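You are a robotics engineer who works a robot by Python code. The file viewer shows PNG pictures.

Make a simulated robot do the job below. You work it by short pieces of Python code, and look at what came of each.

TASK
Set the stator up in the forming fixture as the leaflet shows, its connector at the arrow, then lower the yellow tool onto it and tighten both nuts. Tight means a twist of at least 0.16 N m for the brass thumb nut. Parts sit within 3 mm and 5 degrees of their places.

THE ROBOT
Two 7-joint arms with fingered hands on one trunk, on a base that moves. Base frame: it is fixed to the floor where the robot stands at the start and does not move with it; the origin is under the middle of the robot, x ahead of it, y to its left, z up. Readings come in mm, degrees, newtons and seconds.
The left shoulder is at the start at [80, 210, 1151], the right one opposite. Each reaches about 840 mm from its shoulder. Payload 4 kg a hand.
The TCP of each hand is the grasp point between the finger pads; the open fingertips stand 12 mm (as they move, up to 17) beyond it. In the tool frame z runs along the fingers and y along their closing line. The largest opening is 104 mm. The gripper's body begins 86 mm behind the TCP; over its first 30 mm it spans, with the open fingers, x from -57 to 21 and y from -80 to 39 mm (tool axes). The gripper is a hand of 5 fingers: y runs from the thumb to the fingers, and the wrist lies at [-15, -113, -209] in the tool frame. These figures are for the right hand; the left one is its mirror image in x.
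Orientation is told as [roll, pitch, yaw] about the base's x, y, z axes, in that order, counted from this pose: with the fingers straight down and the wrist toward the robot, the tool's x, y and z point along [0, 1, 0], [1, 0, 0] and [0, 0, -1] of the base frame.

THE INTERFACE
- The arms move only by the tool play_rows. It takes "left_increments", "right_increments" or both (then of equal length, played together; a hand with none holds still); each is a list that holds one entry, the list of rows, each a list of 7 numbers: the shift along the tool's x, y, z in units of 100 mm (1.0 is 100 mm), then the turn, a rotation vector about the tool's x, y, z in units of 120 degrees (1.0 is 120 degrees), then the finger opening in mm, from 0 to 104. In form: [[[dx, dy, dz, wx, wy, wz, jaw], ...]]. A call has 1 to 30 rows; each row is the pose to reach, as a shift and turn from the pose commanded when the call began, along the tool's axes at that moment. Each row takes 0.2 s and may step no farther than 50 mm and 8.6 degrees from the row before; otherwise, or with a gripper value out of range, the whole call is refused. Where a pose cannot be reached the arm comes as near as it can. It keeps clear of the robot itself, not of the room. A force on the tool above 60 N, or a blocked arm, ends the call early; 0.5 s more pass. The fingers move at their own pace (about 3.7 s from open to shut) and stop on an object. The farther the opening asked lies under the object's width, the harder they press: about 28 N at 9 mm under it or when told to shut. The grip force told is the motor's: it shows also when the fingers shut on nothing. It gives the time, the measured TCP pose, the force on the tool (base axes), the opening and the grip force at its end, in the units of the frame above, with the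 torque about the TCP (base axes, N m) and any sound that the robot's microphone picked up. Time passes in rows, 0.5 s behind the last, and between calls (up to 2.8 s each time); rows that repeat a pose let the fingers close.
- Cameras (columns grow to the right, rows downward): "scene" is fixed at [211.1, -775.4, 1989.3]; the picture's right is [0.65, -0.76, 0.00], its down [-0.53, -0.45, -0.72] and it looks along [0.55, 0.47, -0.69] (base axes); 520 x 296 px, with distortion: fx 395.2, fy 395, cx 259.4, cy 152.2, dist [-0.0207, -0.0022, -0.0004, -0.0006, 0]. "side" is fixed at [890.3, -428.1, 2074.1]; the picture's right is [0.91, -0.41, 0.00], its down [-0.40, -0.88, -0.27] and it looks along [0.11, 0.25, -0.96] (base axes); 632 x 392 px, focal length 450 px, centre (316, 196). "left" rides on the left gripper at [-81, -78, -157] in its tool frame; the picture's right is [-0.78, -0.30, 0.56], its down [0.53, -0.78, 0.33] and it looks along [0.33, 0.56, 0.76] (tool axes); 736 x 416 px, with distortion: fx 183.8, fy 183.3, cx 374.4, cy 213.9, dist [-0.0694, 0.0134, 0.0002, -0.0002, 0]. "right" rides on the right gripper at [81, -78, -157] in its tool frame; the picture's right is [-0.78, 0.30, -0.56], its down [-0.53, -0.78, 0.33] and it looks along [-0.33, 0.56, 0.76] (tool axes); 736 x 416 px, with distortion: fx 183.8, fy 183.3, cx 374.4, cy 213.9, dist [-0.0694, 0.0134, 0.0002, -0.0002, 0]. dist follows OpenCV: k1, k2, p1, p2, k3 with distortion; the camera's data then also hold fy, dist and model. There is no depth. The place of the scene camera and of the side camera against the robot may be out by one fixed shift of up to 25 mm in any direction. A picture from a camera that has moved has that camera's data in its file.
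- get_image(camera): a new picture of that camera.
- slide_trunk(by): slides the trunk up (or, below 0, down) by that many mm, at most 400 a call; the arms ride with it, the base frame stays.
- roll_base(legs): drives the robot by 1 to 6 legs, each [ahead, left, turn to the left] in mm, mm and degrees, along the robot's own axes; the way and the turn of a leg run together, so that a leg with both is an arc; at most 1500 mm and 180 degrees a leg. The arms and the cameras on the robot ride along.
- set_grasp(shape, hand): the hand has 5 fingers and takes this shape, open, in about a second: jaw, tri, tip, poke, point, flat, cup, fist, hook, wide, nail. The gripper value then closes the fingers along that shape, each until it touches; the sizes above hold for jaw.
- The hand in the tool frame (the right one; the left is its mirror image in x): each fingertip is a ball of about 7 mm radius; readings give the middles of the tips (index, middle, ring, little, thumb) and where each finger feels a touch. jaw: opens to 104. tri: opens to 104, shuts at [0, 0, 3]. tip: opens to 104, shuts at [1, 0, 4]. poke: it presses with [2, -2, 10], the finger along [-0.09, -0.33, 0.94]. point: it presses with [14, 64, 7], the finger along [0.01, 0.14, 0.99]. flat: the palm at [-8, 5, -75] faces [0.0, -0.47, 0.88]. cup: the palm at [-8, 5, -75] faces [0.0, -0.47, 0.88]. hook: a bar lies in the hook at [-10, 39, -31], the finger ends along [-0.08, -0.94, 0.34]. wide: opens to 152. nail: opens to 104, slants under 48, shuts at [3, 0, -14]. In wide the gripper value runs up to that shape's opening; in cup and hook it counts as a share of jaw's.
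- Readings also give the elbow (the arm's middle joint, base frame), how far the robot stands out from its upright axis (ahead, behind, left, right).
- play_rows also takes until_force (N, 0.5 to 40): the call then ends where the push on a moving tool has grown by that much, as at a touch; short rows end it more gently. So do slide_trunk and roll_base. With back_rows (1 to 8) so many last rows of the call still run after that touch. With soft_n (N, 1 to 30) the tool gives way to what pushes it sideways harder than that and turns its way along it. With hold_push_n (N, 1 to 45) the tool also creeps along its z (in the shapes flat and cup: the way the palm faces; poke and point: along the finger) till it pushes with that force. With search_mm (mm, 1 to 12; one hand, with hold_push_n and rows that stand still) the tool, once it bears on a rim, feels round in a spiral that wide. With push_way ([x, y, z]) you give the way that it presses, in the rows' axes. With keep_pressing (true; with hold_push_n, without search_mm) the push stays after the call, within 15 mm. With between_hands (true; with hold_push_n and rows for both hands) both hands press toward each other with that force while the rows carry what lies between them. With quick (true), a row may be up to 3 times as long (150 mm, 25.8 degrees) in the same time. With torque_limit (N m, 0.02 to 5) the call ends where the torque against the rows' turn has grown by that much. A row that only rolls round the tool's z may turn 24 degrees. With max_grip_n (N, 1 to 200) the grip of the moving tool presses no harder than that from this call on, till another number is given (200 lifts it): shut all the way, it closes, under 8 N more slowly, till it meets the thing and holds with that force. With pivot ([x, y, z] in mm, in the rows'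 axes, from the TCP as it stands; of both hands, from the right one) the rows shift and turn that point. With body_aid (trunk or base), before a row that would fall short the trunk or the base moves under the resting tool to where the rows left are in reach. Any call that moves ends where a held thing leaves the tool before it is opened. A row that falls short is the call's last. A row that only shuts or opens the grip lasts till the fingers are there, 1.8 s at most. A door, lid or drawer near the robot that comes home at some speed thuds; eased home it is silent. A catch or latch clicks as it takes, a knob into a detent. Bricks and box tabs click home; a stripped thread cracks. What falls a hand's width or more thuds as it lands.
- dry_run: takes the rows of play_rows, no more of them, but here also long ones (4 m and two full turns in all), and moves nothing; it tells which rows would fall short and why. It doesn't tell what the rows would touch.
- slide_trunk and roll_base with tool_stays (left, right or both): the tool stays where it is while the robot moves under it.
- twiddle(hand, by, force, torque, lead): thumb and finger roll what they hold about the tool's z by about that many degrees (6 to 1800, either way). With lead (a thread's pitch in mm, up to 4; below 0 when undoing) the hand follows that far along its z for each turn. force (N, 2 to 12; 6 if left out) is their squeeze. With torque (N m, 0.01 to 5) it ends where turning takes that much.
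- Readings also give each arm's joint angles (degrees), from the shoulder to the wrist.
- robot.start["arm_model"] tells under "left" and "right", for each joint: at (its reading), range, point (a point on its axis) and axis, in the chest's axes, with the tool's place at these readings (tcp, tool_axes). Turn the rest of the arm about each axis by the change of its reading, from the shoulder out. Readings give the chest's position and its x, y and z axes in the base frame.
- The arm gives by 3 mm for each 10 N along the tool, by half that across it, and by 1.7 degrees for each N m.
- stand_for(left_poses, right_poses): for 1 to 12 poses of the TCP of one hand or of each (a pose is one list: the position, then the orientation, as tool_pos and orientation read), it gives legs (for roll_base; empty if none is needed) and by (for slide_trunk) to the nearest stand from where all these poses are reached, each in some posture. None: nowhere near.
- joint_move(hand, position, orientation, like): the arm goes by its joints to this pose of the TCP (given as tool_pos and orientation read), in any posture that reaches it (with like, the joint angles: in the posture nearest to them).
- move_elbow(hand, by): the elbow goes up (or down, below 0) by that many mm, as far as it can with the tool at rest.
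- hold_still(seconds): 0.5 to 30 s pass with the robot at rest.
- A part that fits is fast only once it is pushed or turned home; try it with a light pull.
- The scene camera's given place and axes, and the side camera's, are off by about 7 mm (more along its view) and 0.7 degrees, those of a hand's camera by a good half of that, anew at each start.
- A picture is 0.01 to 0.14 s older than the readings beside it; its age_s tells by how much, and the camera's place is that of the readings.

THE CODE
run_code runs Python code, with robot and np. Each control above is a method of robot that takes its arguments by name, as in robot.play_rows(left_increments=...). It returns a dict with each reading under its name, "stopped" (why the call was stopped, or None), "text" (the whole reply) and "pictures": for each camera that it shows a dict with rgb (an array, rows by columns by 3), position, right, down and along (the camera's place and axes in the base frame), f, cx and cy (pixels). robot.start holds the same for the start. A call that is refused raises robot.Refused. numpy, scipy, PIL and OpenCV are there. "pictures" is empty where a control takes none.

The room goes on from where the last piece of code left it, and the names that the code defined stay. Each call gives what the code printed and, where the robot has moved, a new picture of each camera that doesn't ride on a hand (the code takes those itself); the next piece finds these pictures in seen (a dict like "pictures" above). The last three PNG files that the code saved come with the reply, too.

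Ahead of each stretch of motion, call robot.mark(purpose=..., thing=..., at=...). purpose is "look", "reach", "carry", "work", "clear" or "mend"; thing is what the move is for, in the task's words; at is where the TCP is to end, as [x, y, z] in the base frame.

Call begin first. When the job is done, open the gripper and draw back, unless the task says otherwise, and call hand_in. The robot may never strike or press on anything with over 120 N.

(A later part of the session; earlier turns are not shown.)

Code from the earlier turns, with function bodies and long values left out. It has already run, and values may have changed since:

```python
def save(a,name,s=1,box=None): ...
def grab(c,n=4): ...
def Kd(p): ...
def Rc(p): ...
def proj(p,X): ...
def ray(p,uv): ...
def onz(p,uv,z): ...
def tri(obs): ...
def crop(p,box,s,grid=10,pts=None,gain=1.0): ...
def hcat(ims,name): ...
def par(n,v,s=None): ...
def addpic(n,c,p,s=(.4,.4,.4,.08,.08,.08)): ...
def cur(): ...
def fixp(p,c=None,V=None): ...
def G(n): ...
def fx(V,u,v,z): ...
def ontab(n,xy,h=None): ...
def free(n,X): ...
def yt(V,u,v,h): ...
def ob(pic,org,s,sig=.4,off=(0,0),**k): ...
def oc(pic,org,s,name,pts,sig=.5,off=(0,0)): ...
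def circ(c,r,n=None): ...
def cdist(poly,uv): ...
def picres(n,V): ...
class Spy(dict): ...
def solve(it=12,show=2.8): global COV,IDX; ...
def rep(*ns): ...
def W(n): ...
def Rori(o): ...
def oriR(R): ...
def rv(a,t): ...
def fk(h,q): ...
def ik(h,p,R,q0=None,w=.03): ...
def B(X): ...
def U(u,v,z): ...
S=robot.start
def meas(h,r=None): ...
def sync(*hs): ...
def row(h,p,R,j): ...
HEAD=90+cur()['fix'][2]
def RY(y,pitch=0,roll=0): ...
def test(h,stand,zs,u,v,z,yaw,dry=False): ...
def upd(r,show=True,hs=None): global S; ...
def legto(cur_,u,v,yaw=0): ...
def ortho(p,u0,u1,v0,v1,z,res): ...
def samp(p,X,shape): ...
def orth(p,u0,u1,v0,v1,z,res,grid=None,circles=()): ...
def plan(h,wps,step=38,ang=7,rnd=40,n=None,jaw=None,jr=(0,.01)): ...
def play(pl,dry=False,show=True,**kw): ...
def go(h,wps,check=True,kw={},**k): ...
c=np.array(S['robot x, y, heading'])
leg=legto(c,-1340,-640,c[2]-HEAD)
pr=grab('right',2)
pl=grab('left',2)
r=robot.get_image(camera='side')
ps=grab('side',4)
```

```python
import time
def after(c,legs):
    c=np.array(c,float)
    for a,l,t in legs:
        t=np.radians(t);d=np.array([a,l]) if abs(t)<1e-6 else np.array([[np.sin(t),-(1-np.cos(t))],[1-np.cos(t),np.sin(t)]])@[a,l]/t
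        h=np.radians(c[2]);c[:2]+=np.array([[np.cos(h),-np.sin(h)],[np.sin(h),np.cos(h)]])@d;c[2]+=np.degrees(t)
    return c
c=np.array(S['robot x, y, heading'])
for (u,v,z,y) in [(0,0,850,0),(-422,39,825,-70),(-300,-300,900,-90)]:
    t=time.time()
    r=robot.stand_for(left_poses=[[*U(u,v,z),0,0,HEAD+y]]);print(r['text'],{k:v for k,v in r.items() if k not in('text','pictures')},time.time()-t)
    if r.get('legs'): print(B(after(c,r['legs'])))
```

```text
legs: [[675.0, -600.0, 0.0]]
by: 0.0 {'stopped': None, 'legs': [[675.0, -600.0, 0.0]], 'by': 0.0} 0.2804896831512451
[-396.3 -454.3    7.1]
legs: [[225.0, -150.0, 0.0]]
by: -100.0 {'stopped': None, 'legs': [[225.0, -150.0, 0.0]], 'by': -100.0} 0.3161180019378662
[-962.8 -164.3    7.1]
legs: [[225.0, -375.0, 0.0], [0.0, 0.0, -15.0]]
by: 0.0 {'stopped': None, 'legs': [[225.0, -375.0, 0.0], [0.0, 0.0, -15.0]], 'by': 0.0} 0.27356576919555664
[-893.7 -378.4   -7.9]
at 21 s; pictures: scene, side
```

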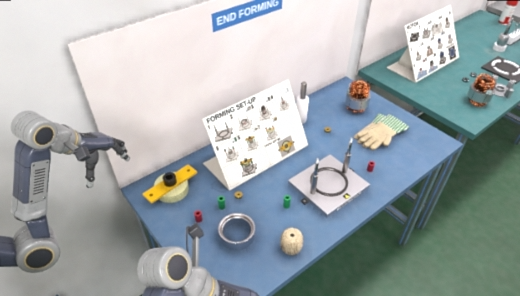

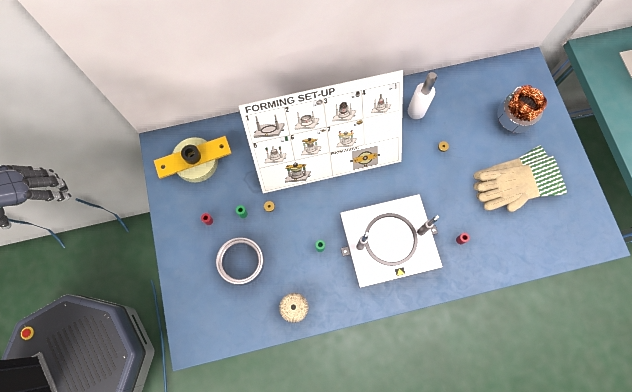

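```python
def drive(u,v,yaw=None,**k):
    c=np.array(S['robot x, y, heading']);leg=legto(c,u,v,c[2]-HEAD if yaw is None else yaw)
    r=upd(robot.roll_base(legs=[leg],**k),False);sync()
    print('leg',np.array(leg),'t',r['time_s'],r['stopped'],'at',B(r['robot x, y, heading']),r['chest position']);return r
drive(-930,-380)
```

```text
leg [ 190.  -365.3   -0. ] t 22.3 stopped in leg 1: the robot was blocked (the scanner: something stands in the base's way); the commanded pose is now the measured one at [-1223.    -90.7     7.2] [-34.4, -157.9, 1329.7]
at 22 s; pictures: scene, side
```

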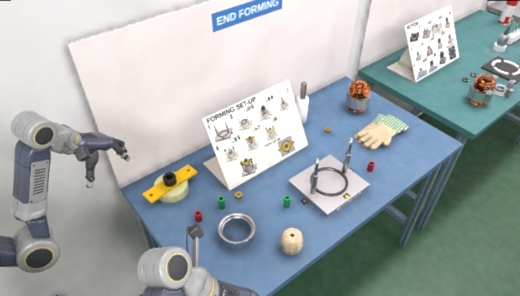

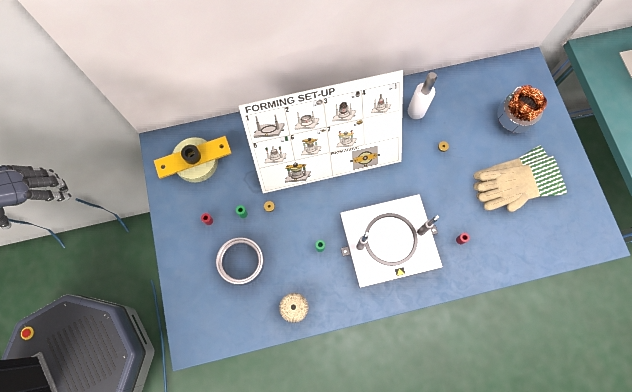

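```python
drive(-1183,-91,until_force=10)
```

```text
leg [ 38.  -12.7   0. ] t 24.0 stopped in leg 1: the robot was blocked (the scanner: something stands in the base's way); the commanded pose is now the measured one at [-1223.    -90.7     7.2] [-34.5, -157.9, 1329.7]
at 24 s; pictures: scene, side
```

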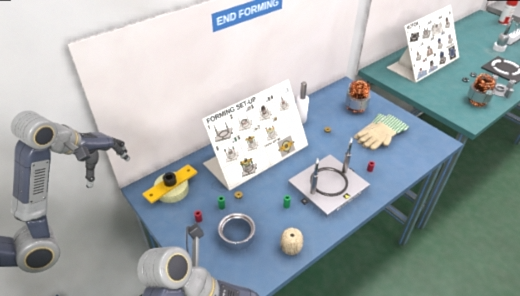

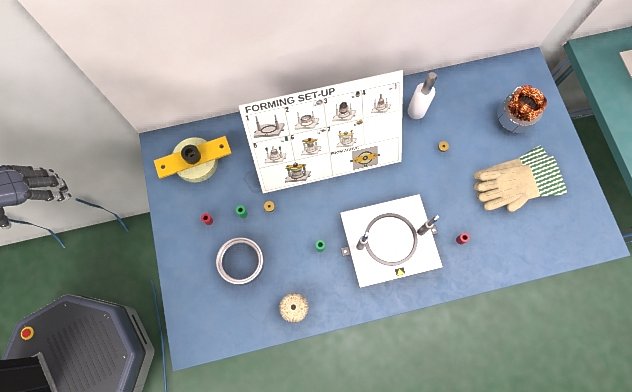

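```python
drive(-1450,-600)
pr=grab('right',2);save(pr['rgb'],'a.png',2);pl=grab('left',2);save(pl['rgb'],'b.png',2)
```

```text
leg [-373.2 -414.3    0. ] t 30.0 stopped in leg 1: the robot was blocked (the scanner: something stands in the base's way); the commanded pose is now the measured one at [-1282.1  -216.7     6.6] [-119.4, -282.7, 1329.4]
at 30 s; pictures: scene, side, a.png, b.png
```

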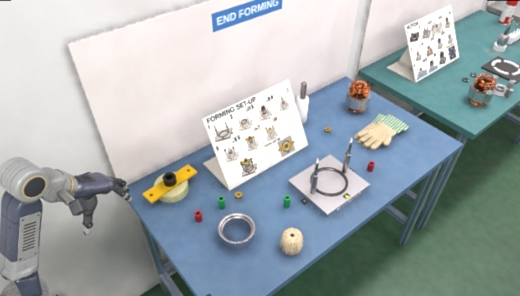

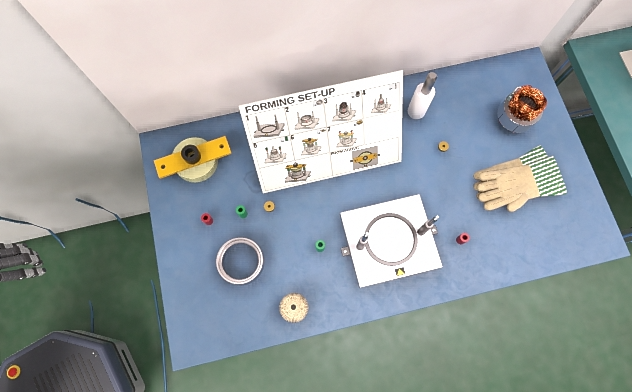

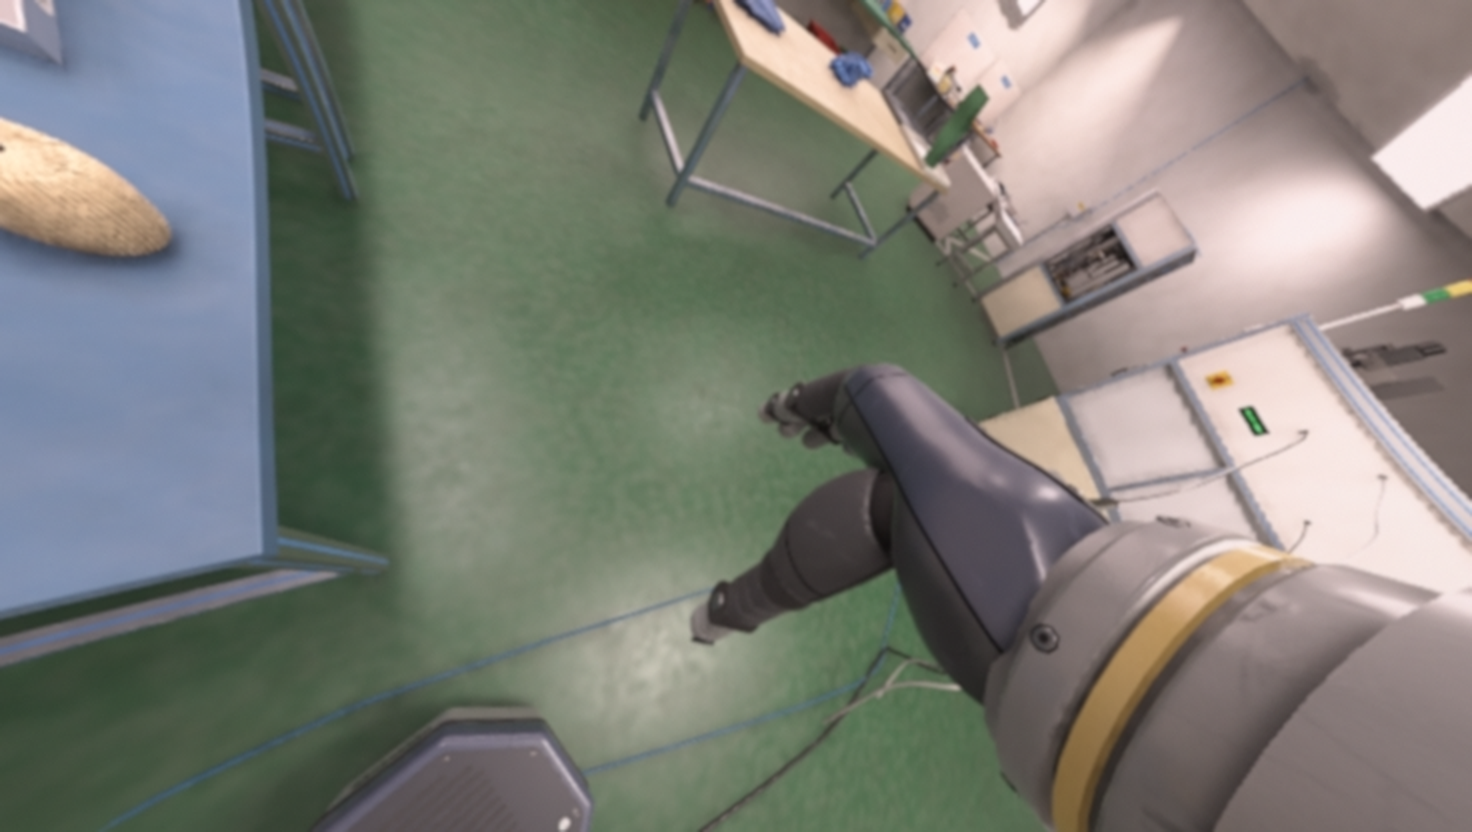

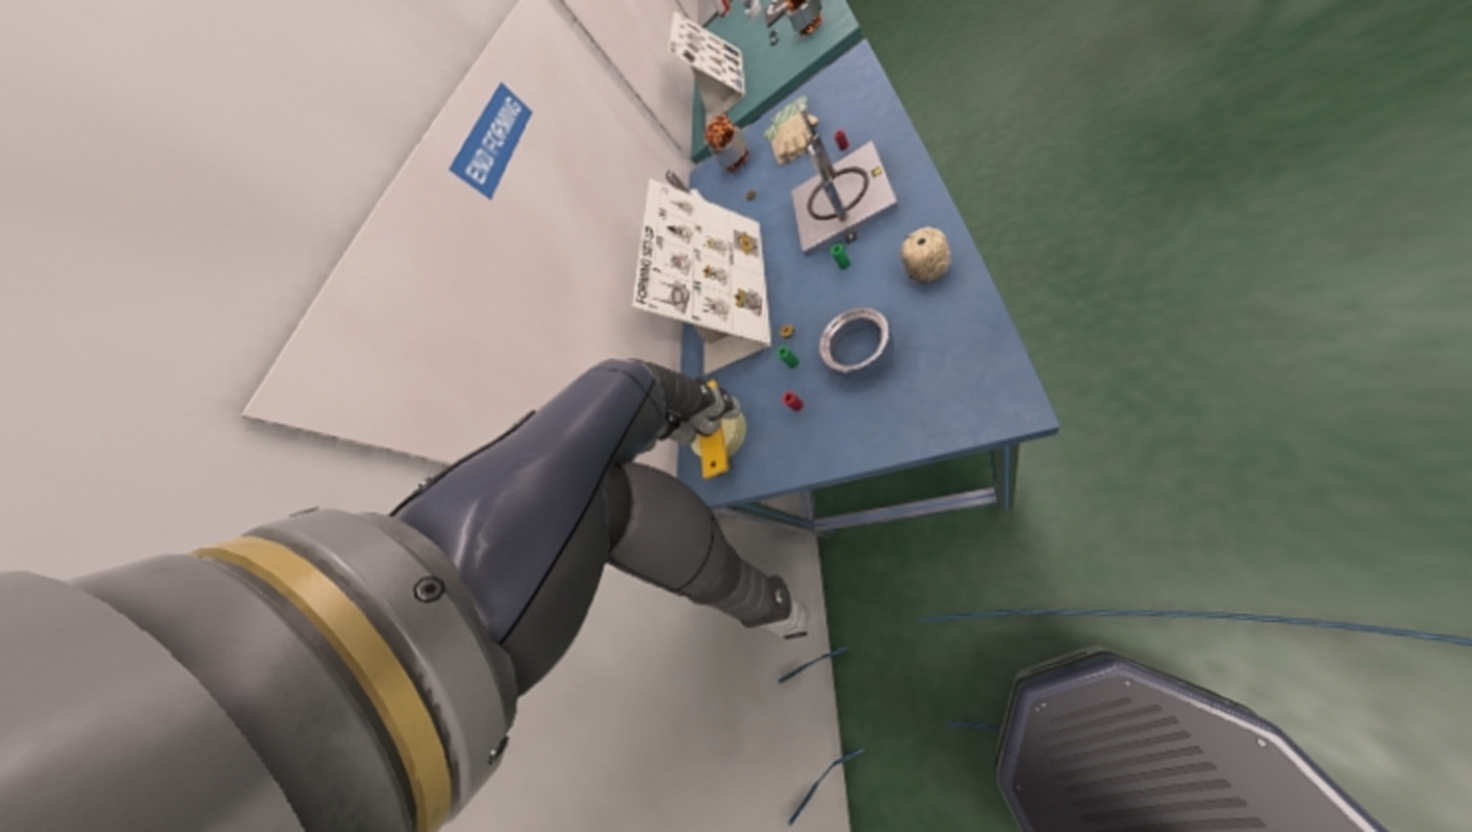

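```python
drive(-980,-260)
```

```text
leg [ 275.3 -131.6   -0. ] t 33.5 stopped in leg 1: the robot was blocked (the scanner: something stands in the base's way); the commanded pose is now the measured one at [-1258.3  -221.8     7. ] [-93.0, -283.1, 1329.1]
at 33 s; pictures: scene, side
```

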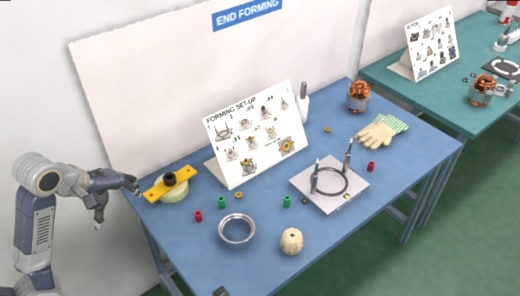

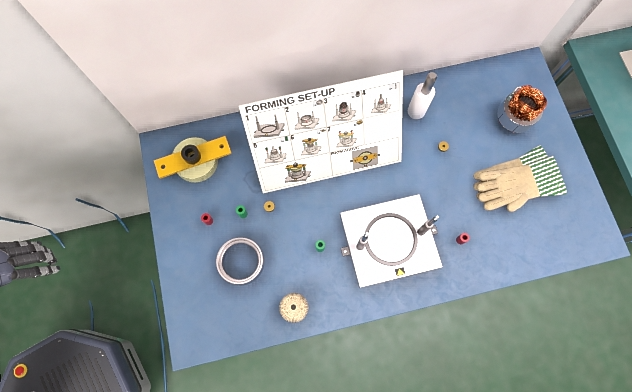

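```python
pr=grab('right',8);pl=grab('left',8);ps=grab('side',4)
cs=[(-1213,78,5),(-1205,-10,5),(-1223,-91,5),(-1282,-217,5),(-1258,-222,5),(-1258,-222,270)]
hcat([orth(fixp(pr,'right'),-2400,-300,-3000,600,0,3.5,200,cs),orth(fixp(pl,'left'),-1500,-500,-1300,600,0,2,100,cs),orth(fixp(ps,'side'),-1700,-600,-1300,600,0,2,100,cs)],'a.png')
hcat([crop(pr,(400,100,736,416),4,20)],'b.png')
print([m for m in dir(robot) if not m.startswith('_')])
```

```text
['Refused', 'start']
at 33 s; pictures: a.png, b.png
```

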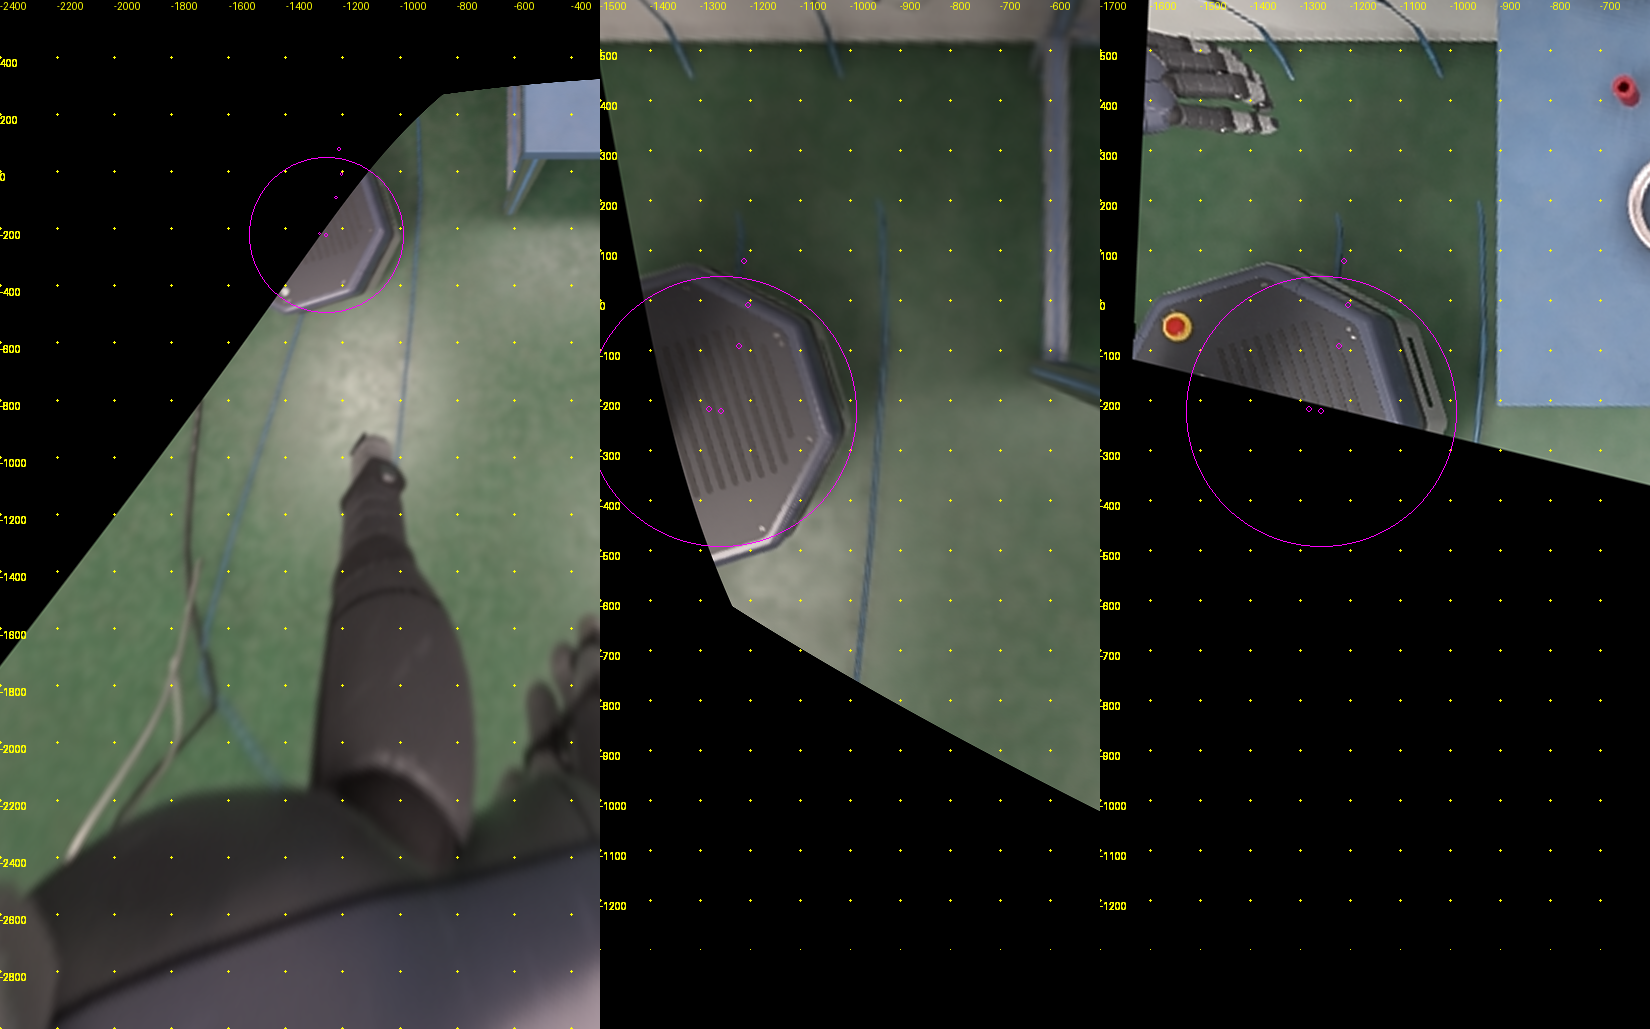

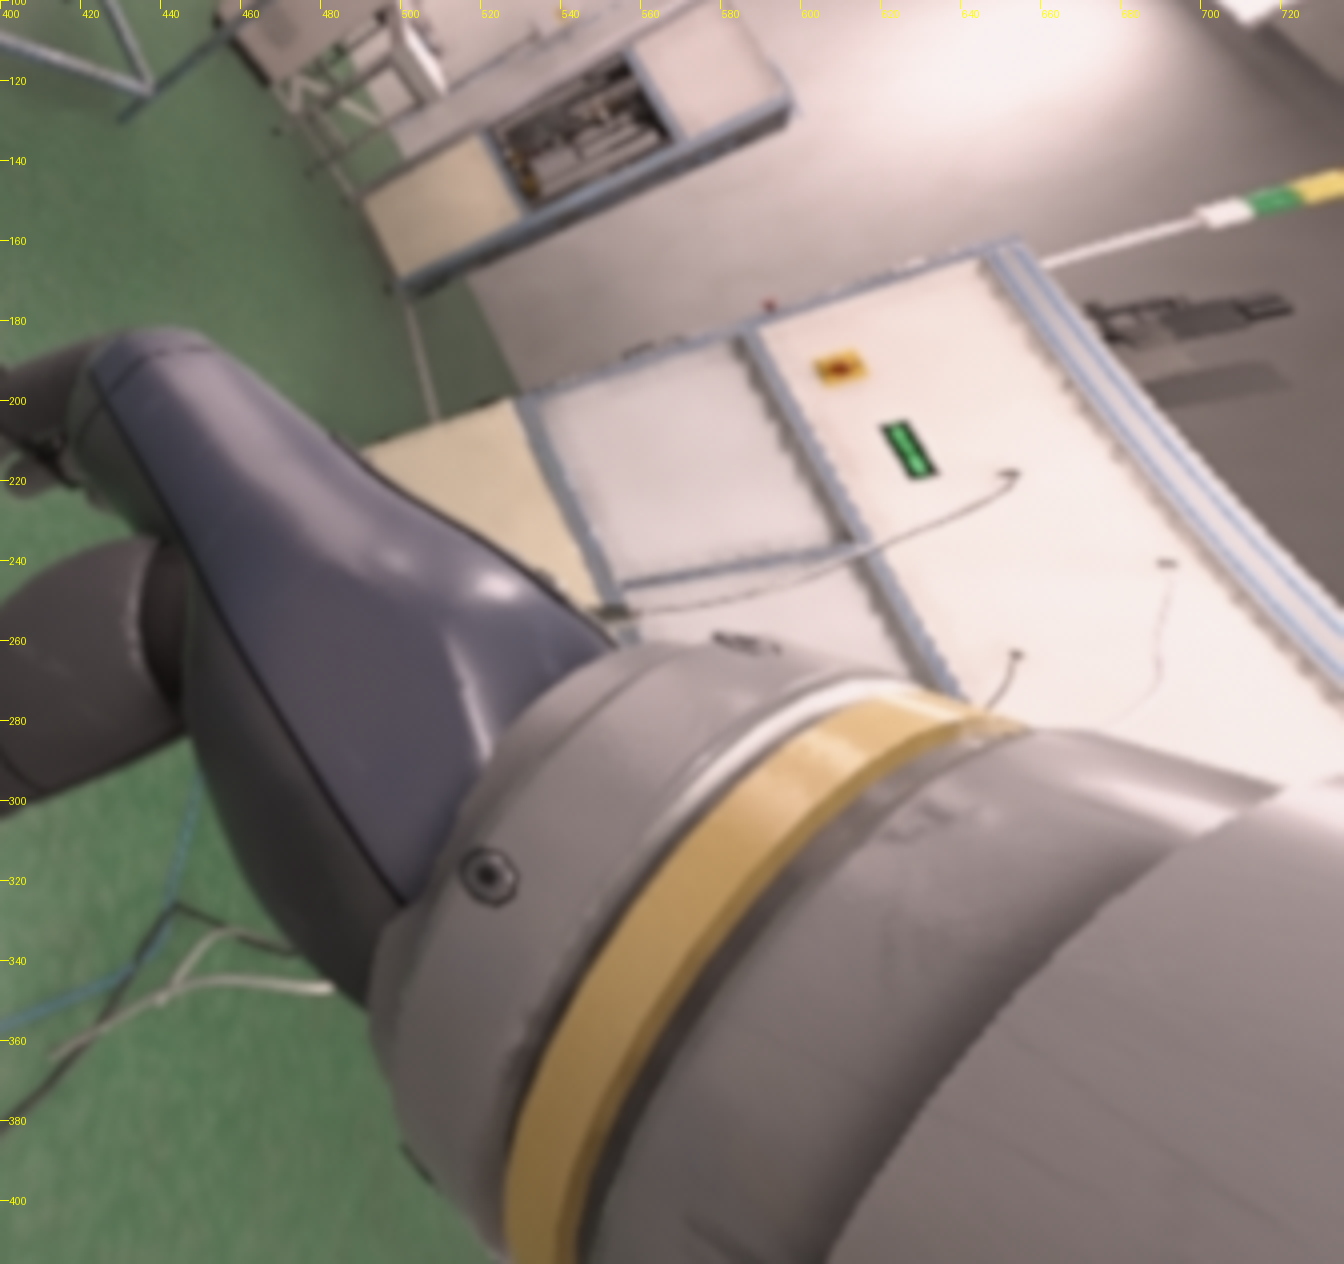

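```python
save(pr['rgb'],'a.png',2)
b=B(S['robot x, y, heading'])
drive(b[0],b[1],0)
```

```text
leg [ 0.  -0.  72.2] t 35.6 stopped in leg 1: the robot was blocked (the scanner: something stands in the base's way); the commanded pose is now the measured one at [-1258.4  -221.7     7.2] [-93.3, -282.3, 1328.7]
at 36 s; pictures: scene, side, a.png
```

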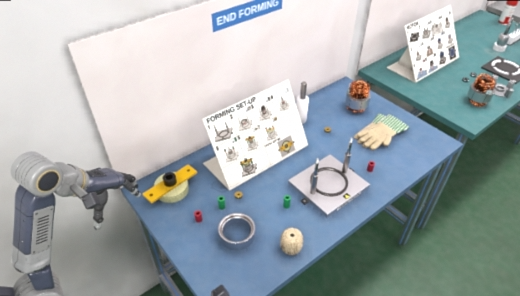

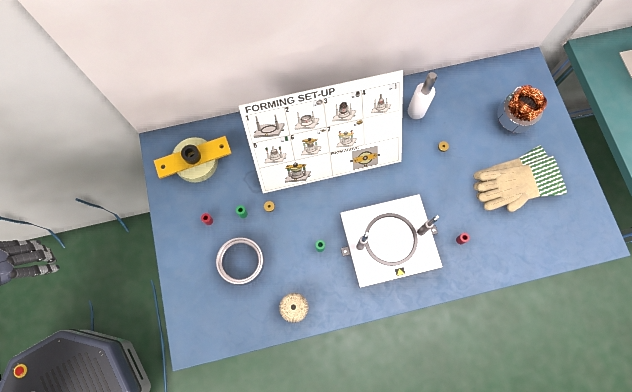

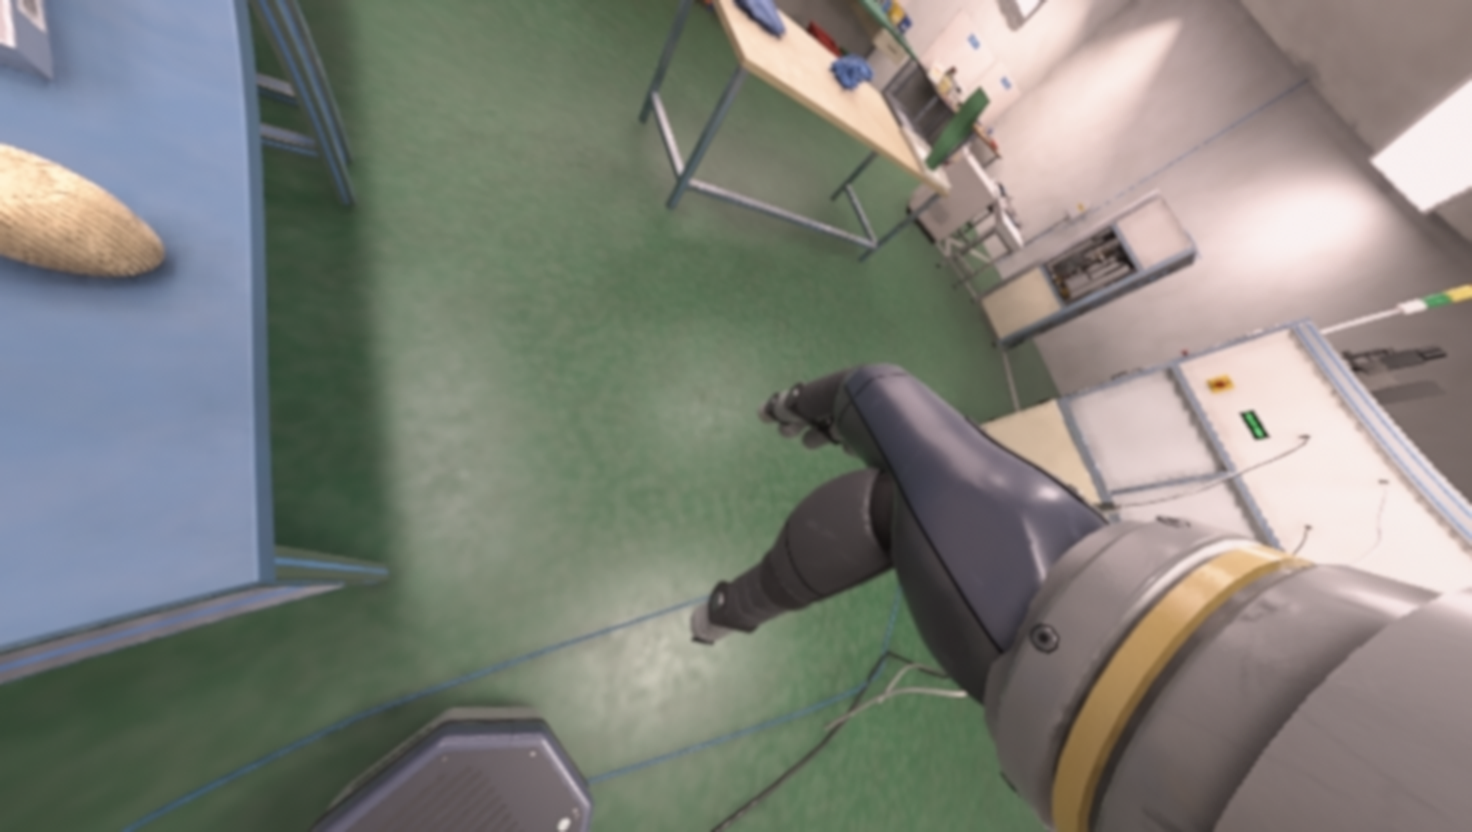

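```python
b=B(S['robot x, y, heading'])
drive(b[0],b[1],-94)
```

```text
leg [ -0.  -0. -22.] t 37.3 None at [-1256.3  -217.4   -14.7] [-94.3, -286.8, 1329.3]
at 37 s; pictures: scene, side
```

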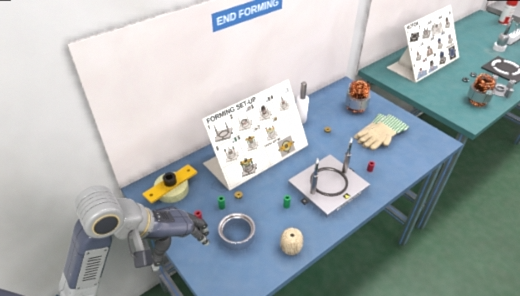

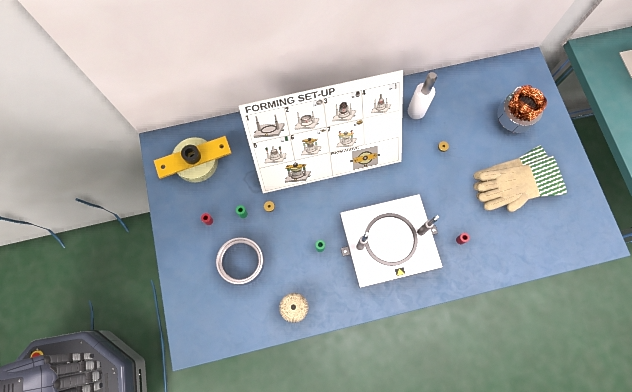

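```python
drive(-940,-330)
```

```text
leg [323.2 -90.8  -0. ] t 41.3 stopped in leg 1: the robot was blocked (the scanner: something stands in the base's way); the commanded pose is now the measured one at [-1198.3  -238.3   -14.6] [-39.6, -320.2, 1328.9]
at 41 s; pictures: scene, side
```

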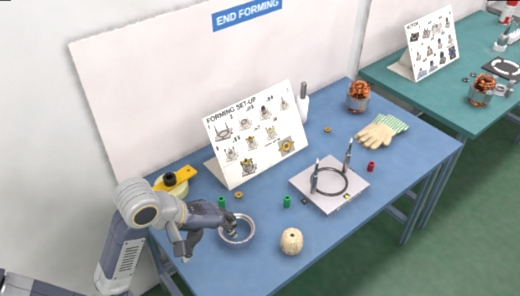

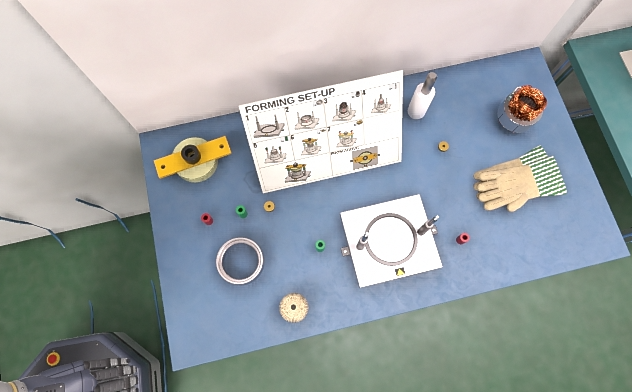

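```python
prD=pr
pr=grab('right',8);pl=grab('left',8);ps=grab('side',4)
cs=[(-1213,78,5),(-1205,-10,5),(-1223,-91,5),(-1282,-217,5),(-1258,-222,5),(-1198,-238,5),(-1198,-238,270)]
hcat([orth(fixp(pr,'right'),-2400,-300,-3000,600,0,3.5,200,cs),orth(fixp(pl,'left'),-1500,-500,-1300,600,0,2,100,cs),orth(fixp(ps,'side'),-1700,-600,-1300,600,0,2,100,cs)],'a.png')
save(pr['rgb'],'b.png',2.5)
```

```text
at 41 s; pictures: a.png, b.png
```

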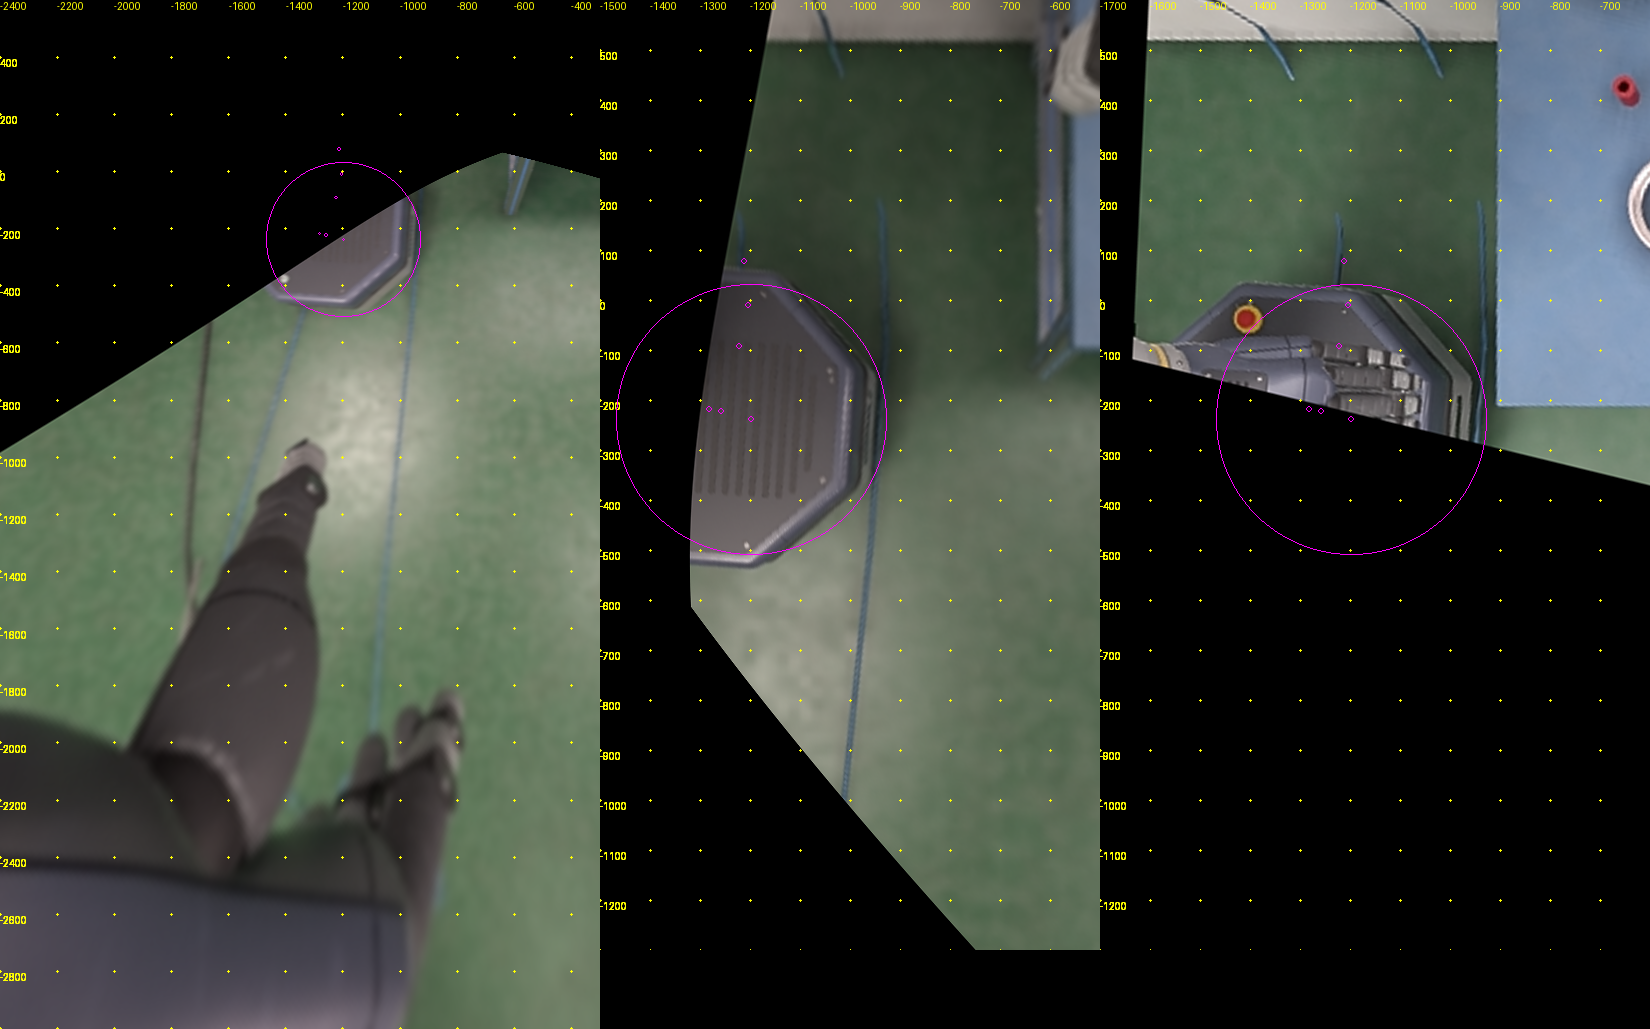

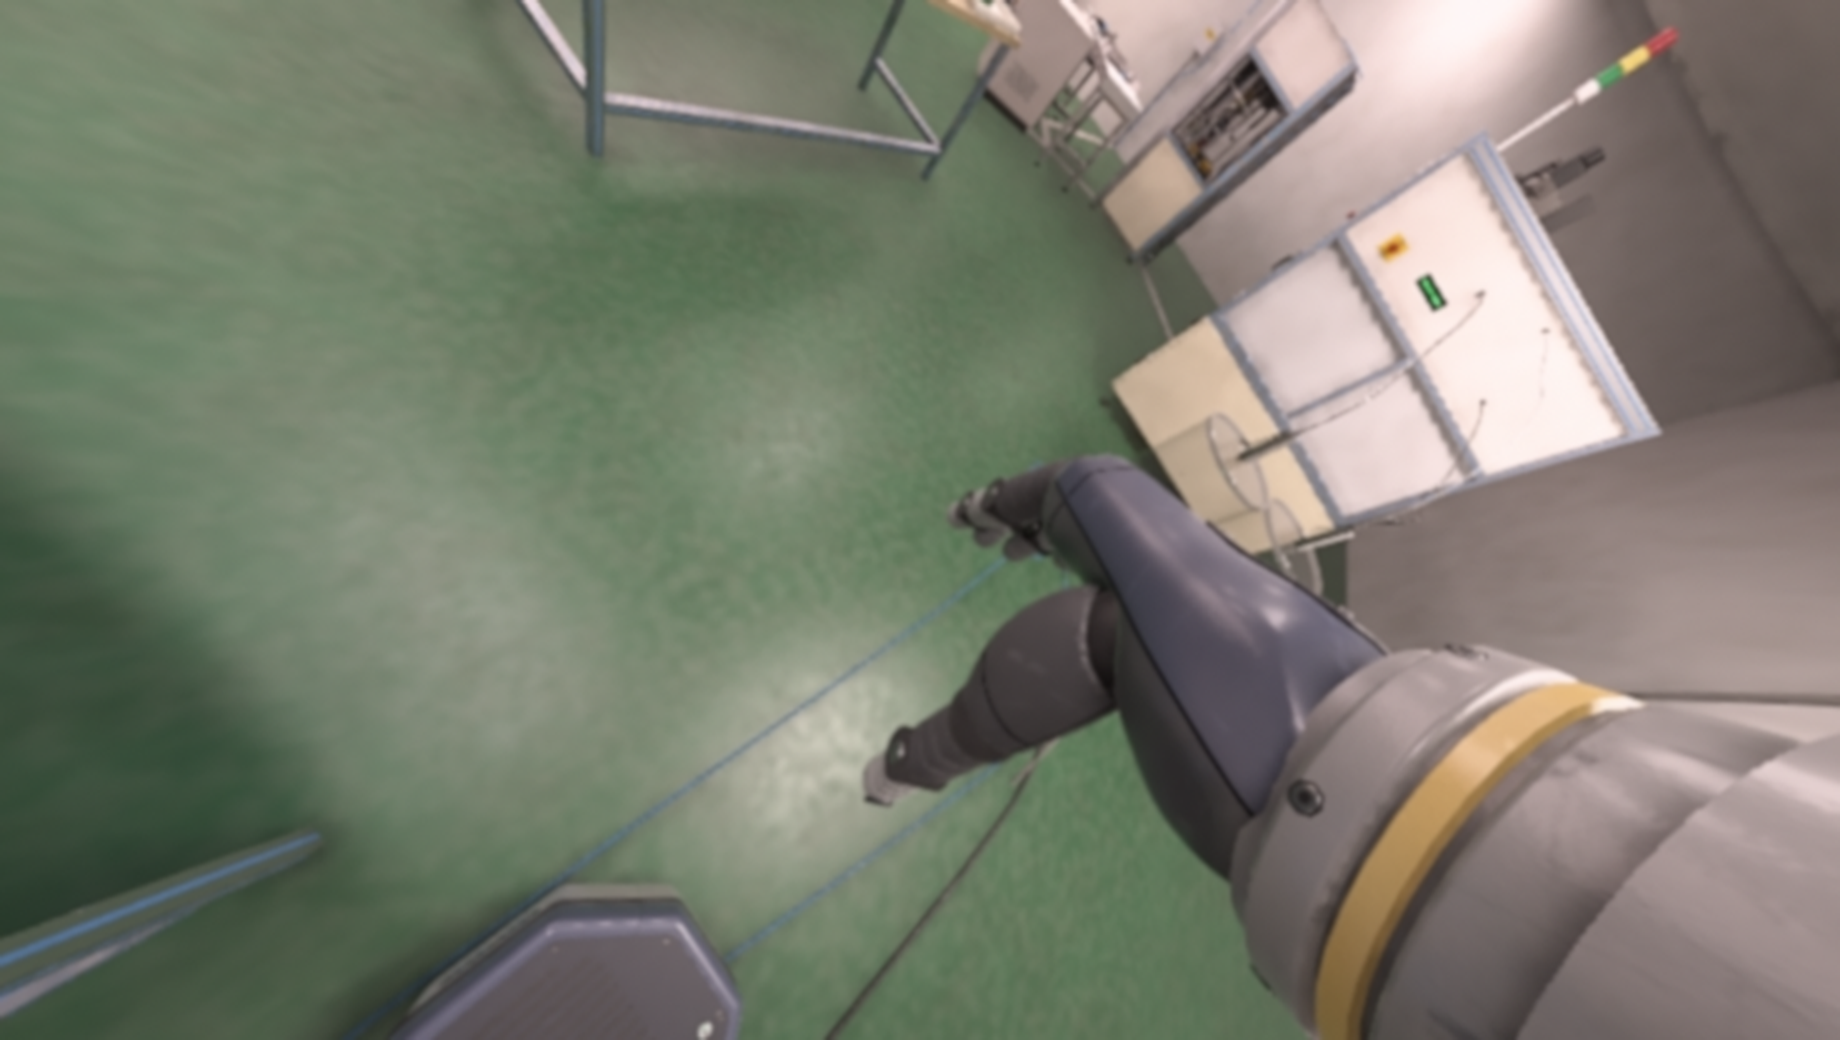

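```python
robot.mark(purpose='look',thing='way round the floor cables',at=[770,-187,825])
b=B(S['robot x, y, heading'])
drive(b[0],b[1],-135)
pr=grab('right',8)
hcat([orth(fixp(pr,'right'),-3000,400,-4400,600,0,4,200,cs)],'a.png')
save(pr['rgb'],'b.png',2.5)
```

```text
leg [  0.    0.  -41.2] t 47.0 stopped in leg 1: the robot was blocked (the scanner: something stands in the base's way); the commanded pose is now the measured one at [-1197.4  -241.6   -35.1] [-40.8, -320.0, 1329.0]
at 47 s; pictures: scene, side, a.png, b.png
```

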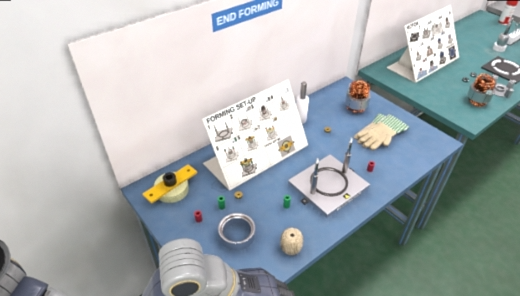

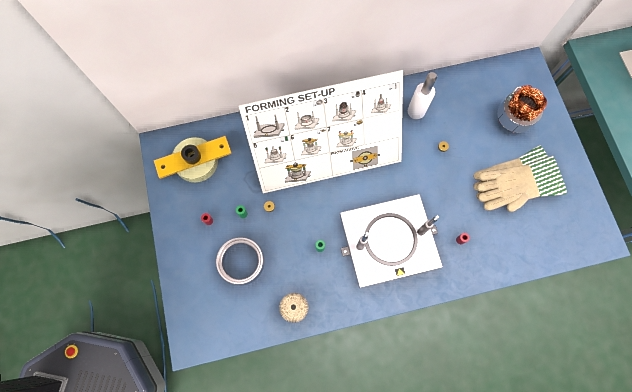

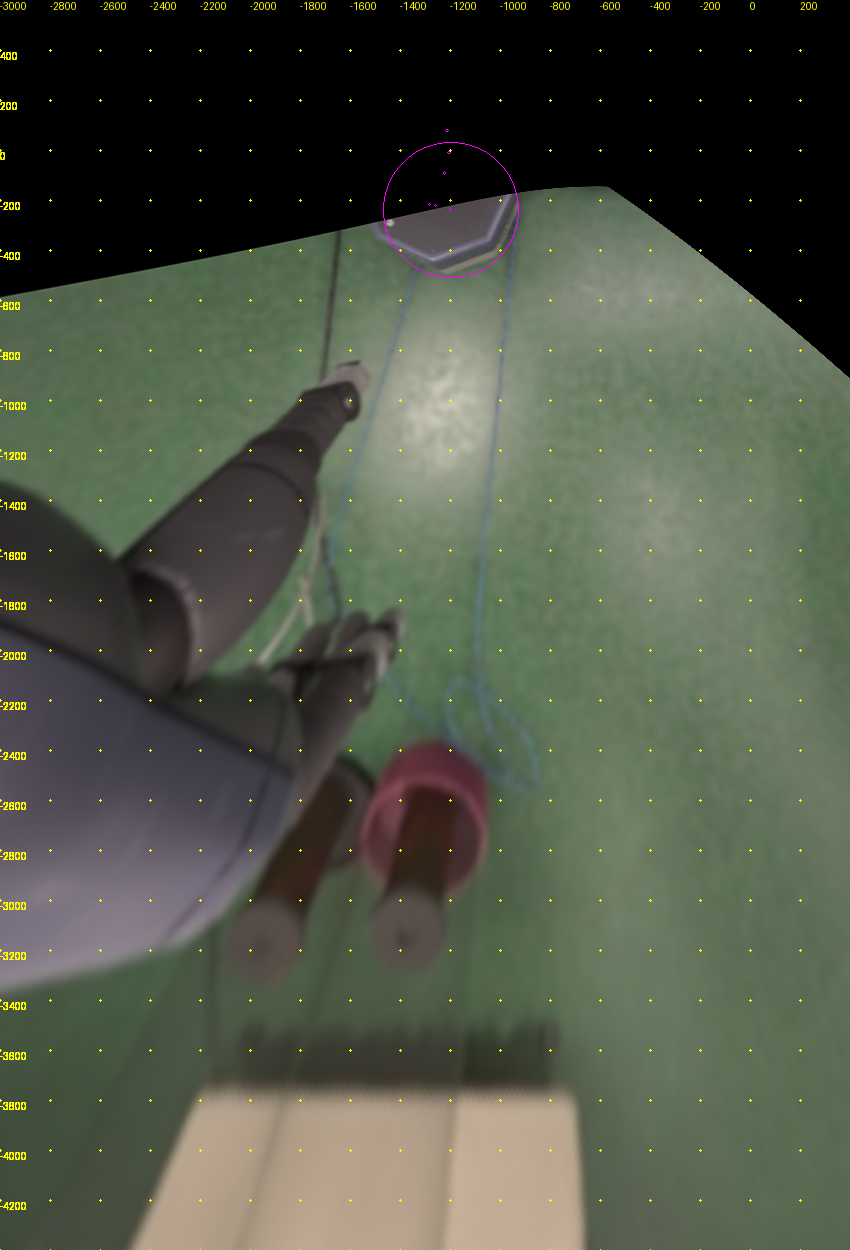

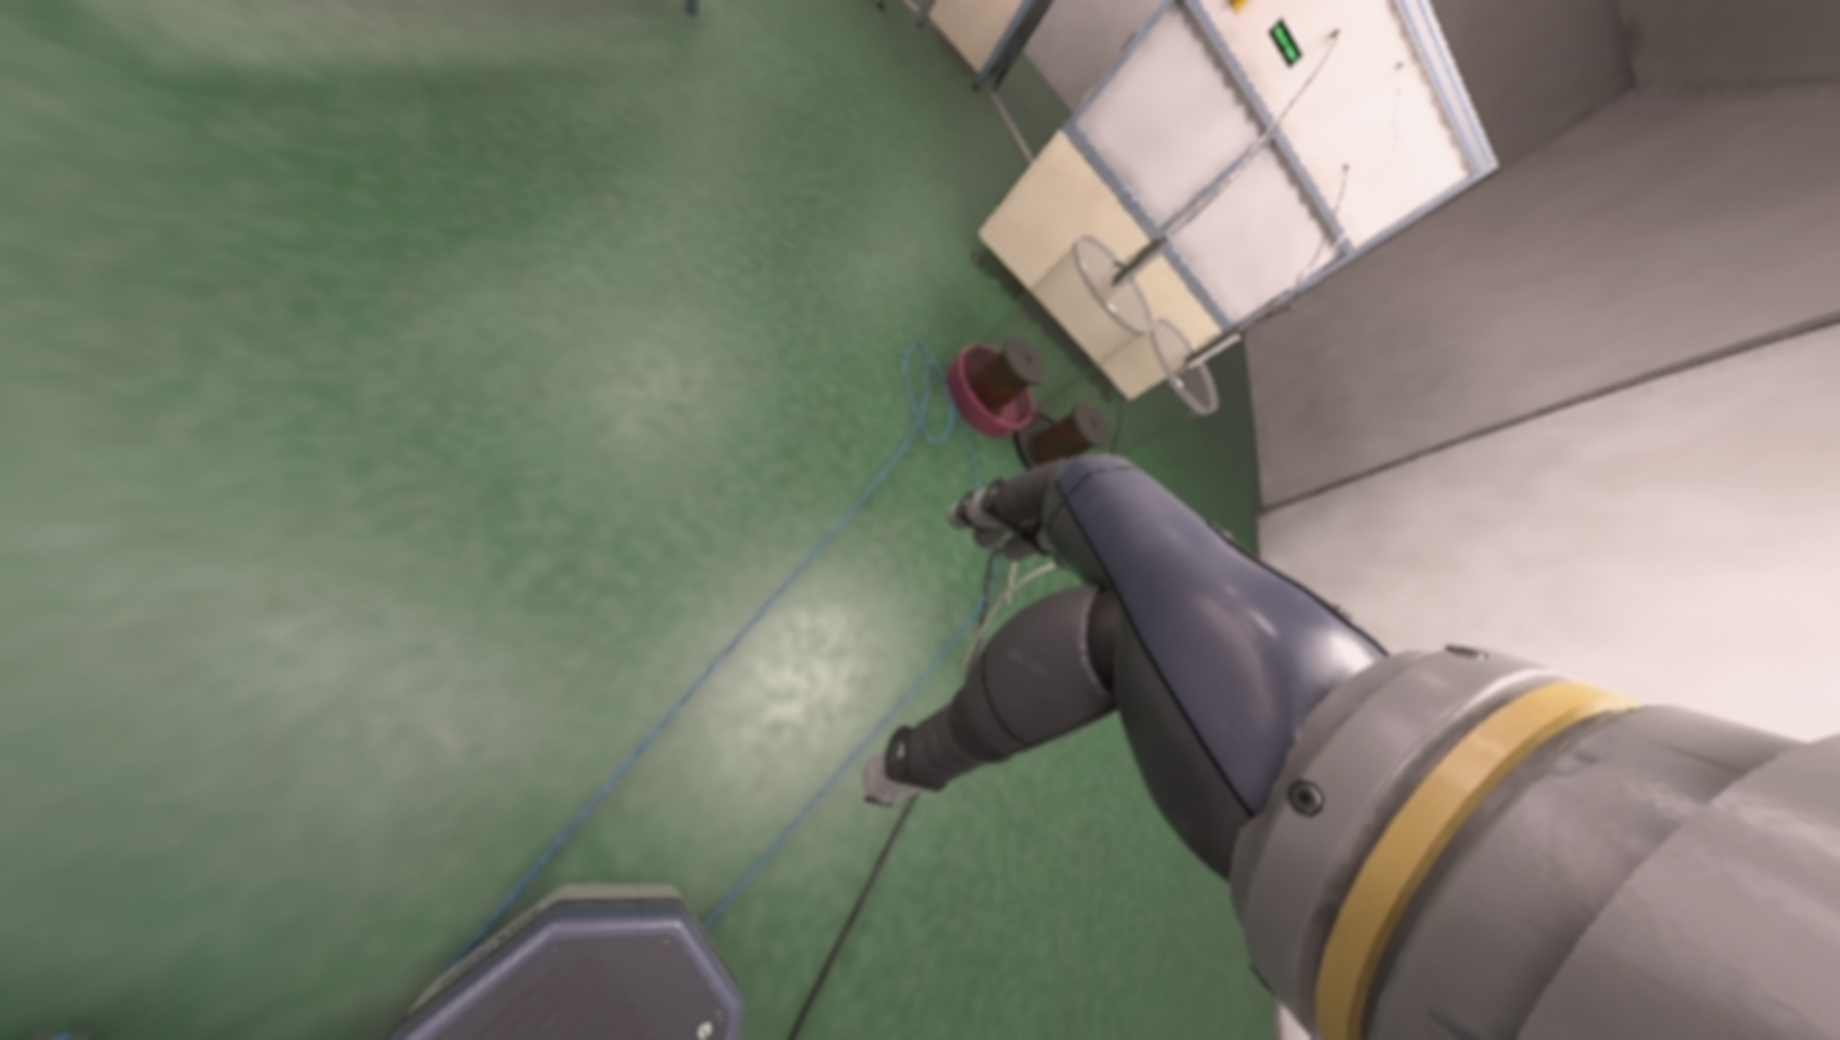

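```python
prF=pr
pl=grab('left',12);ps=grab('side',12)
save(pl['rgb'],'a.png',2)
hcat([orth(fixp(pl,'left'),-1250,-850,-2200,100,0,2,100),orth(fixp(pr,'right'),-1250,-850,-2200,100,0,2,100),orth(fixp(ps,'side'),-1700,-850,-300,600,0,.8,100)],'b.png')
```

```text
at 47 s; pictures: a.png, b.png
```

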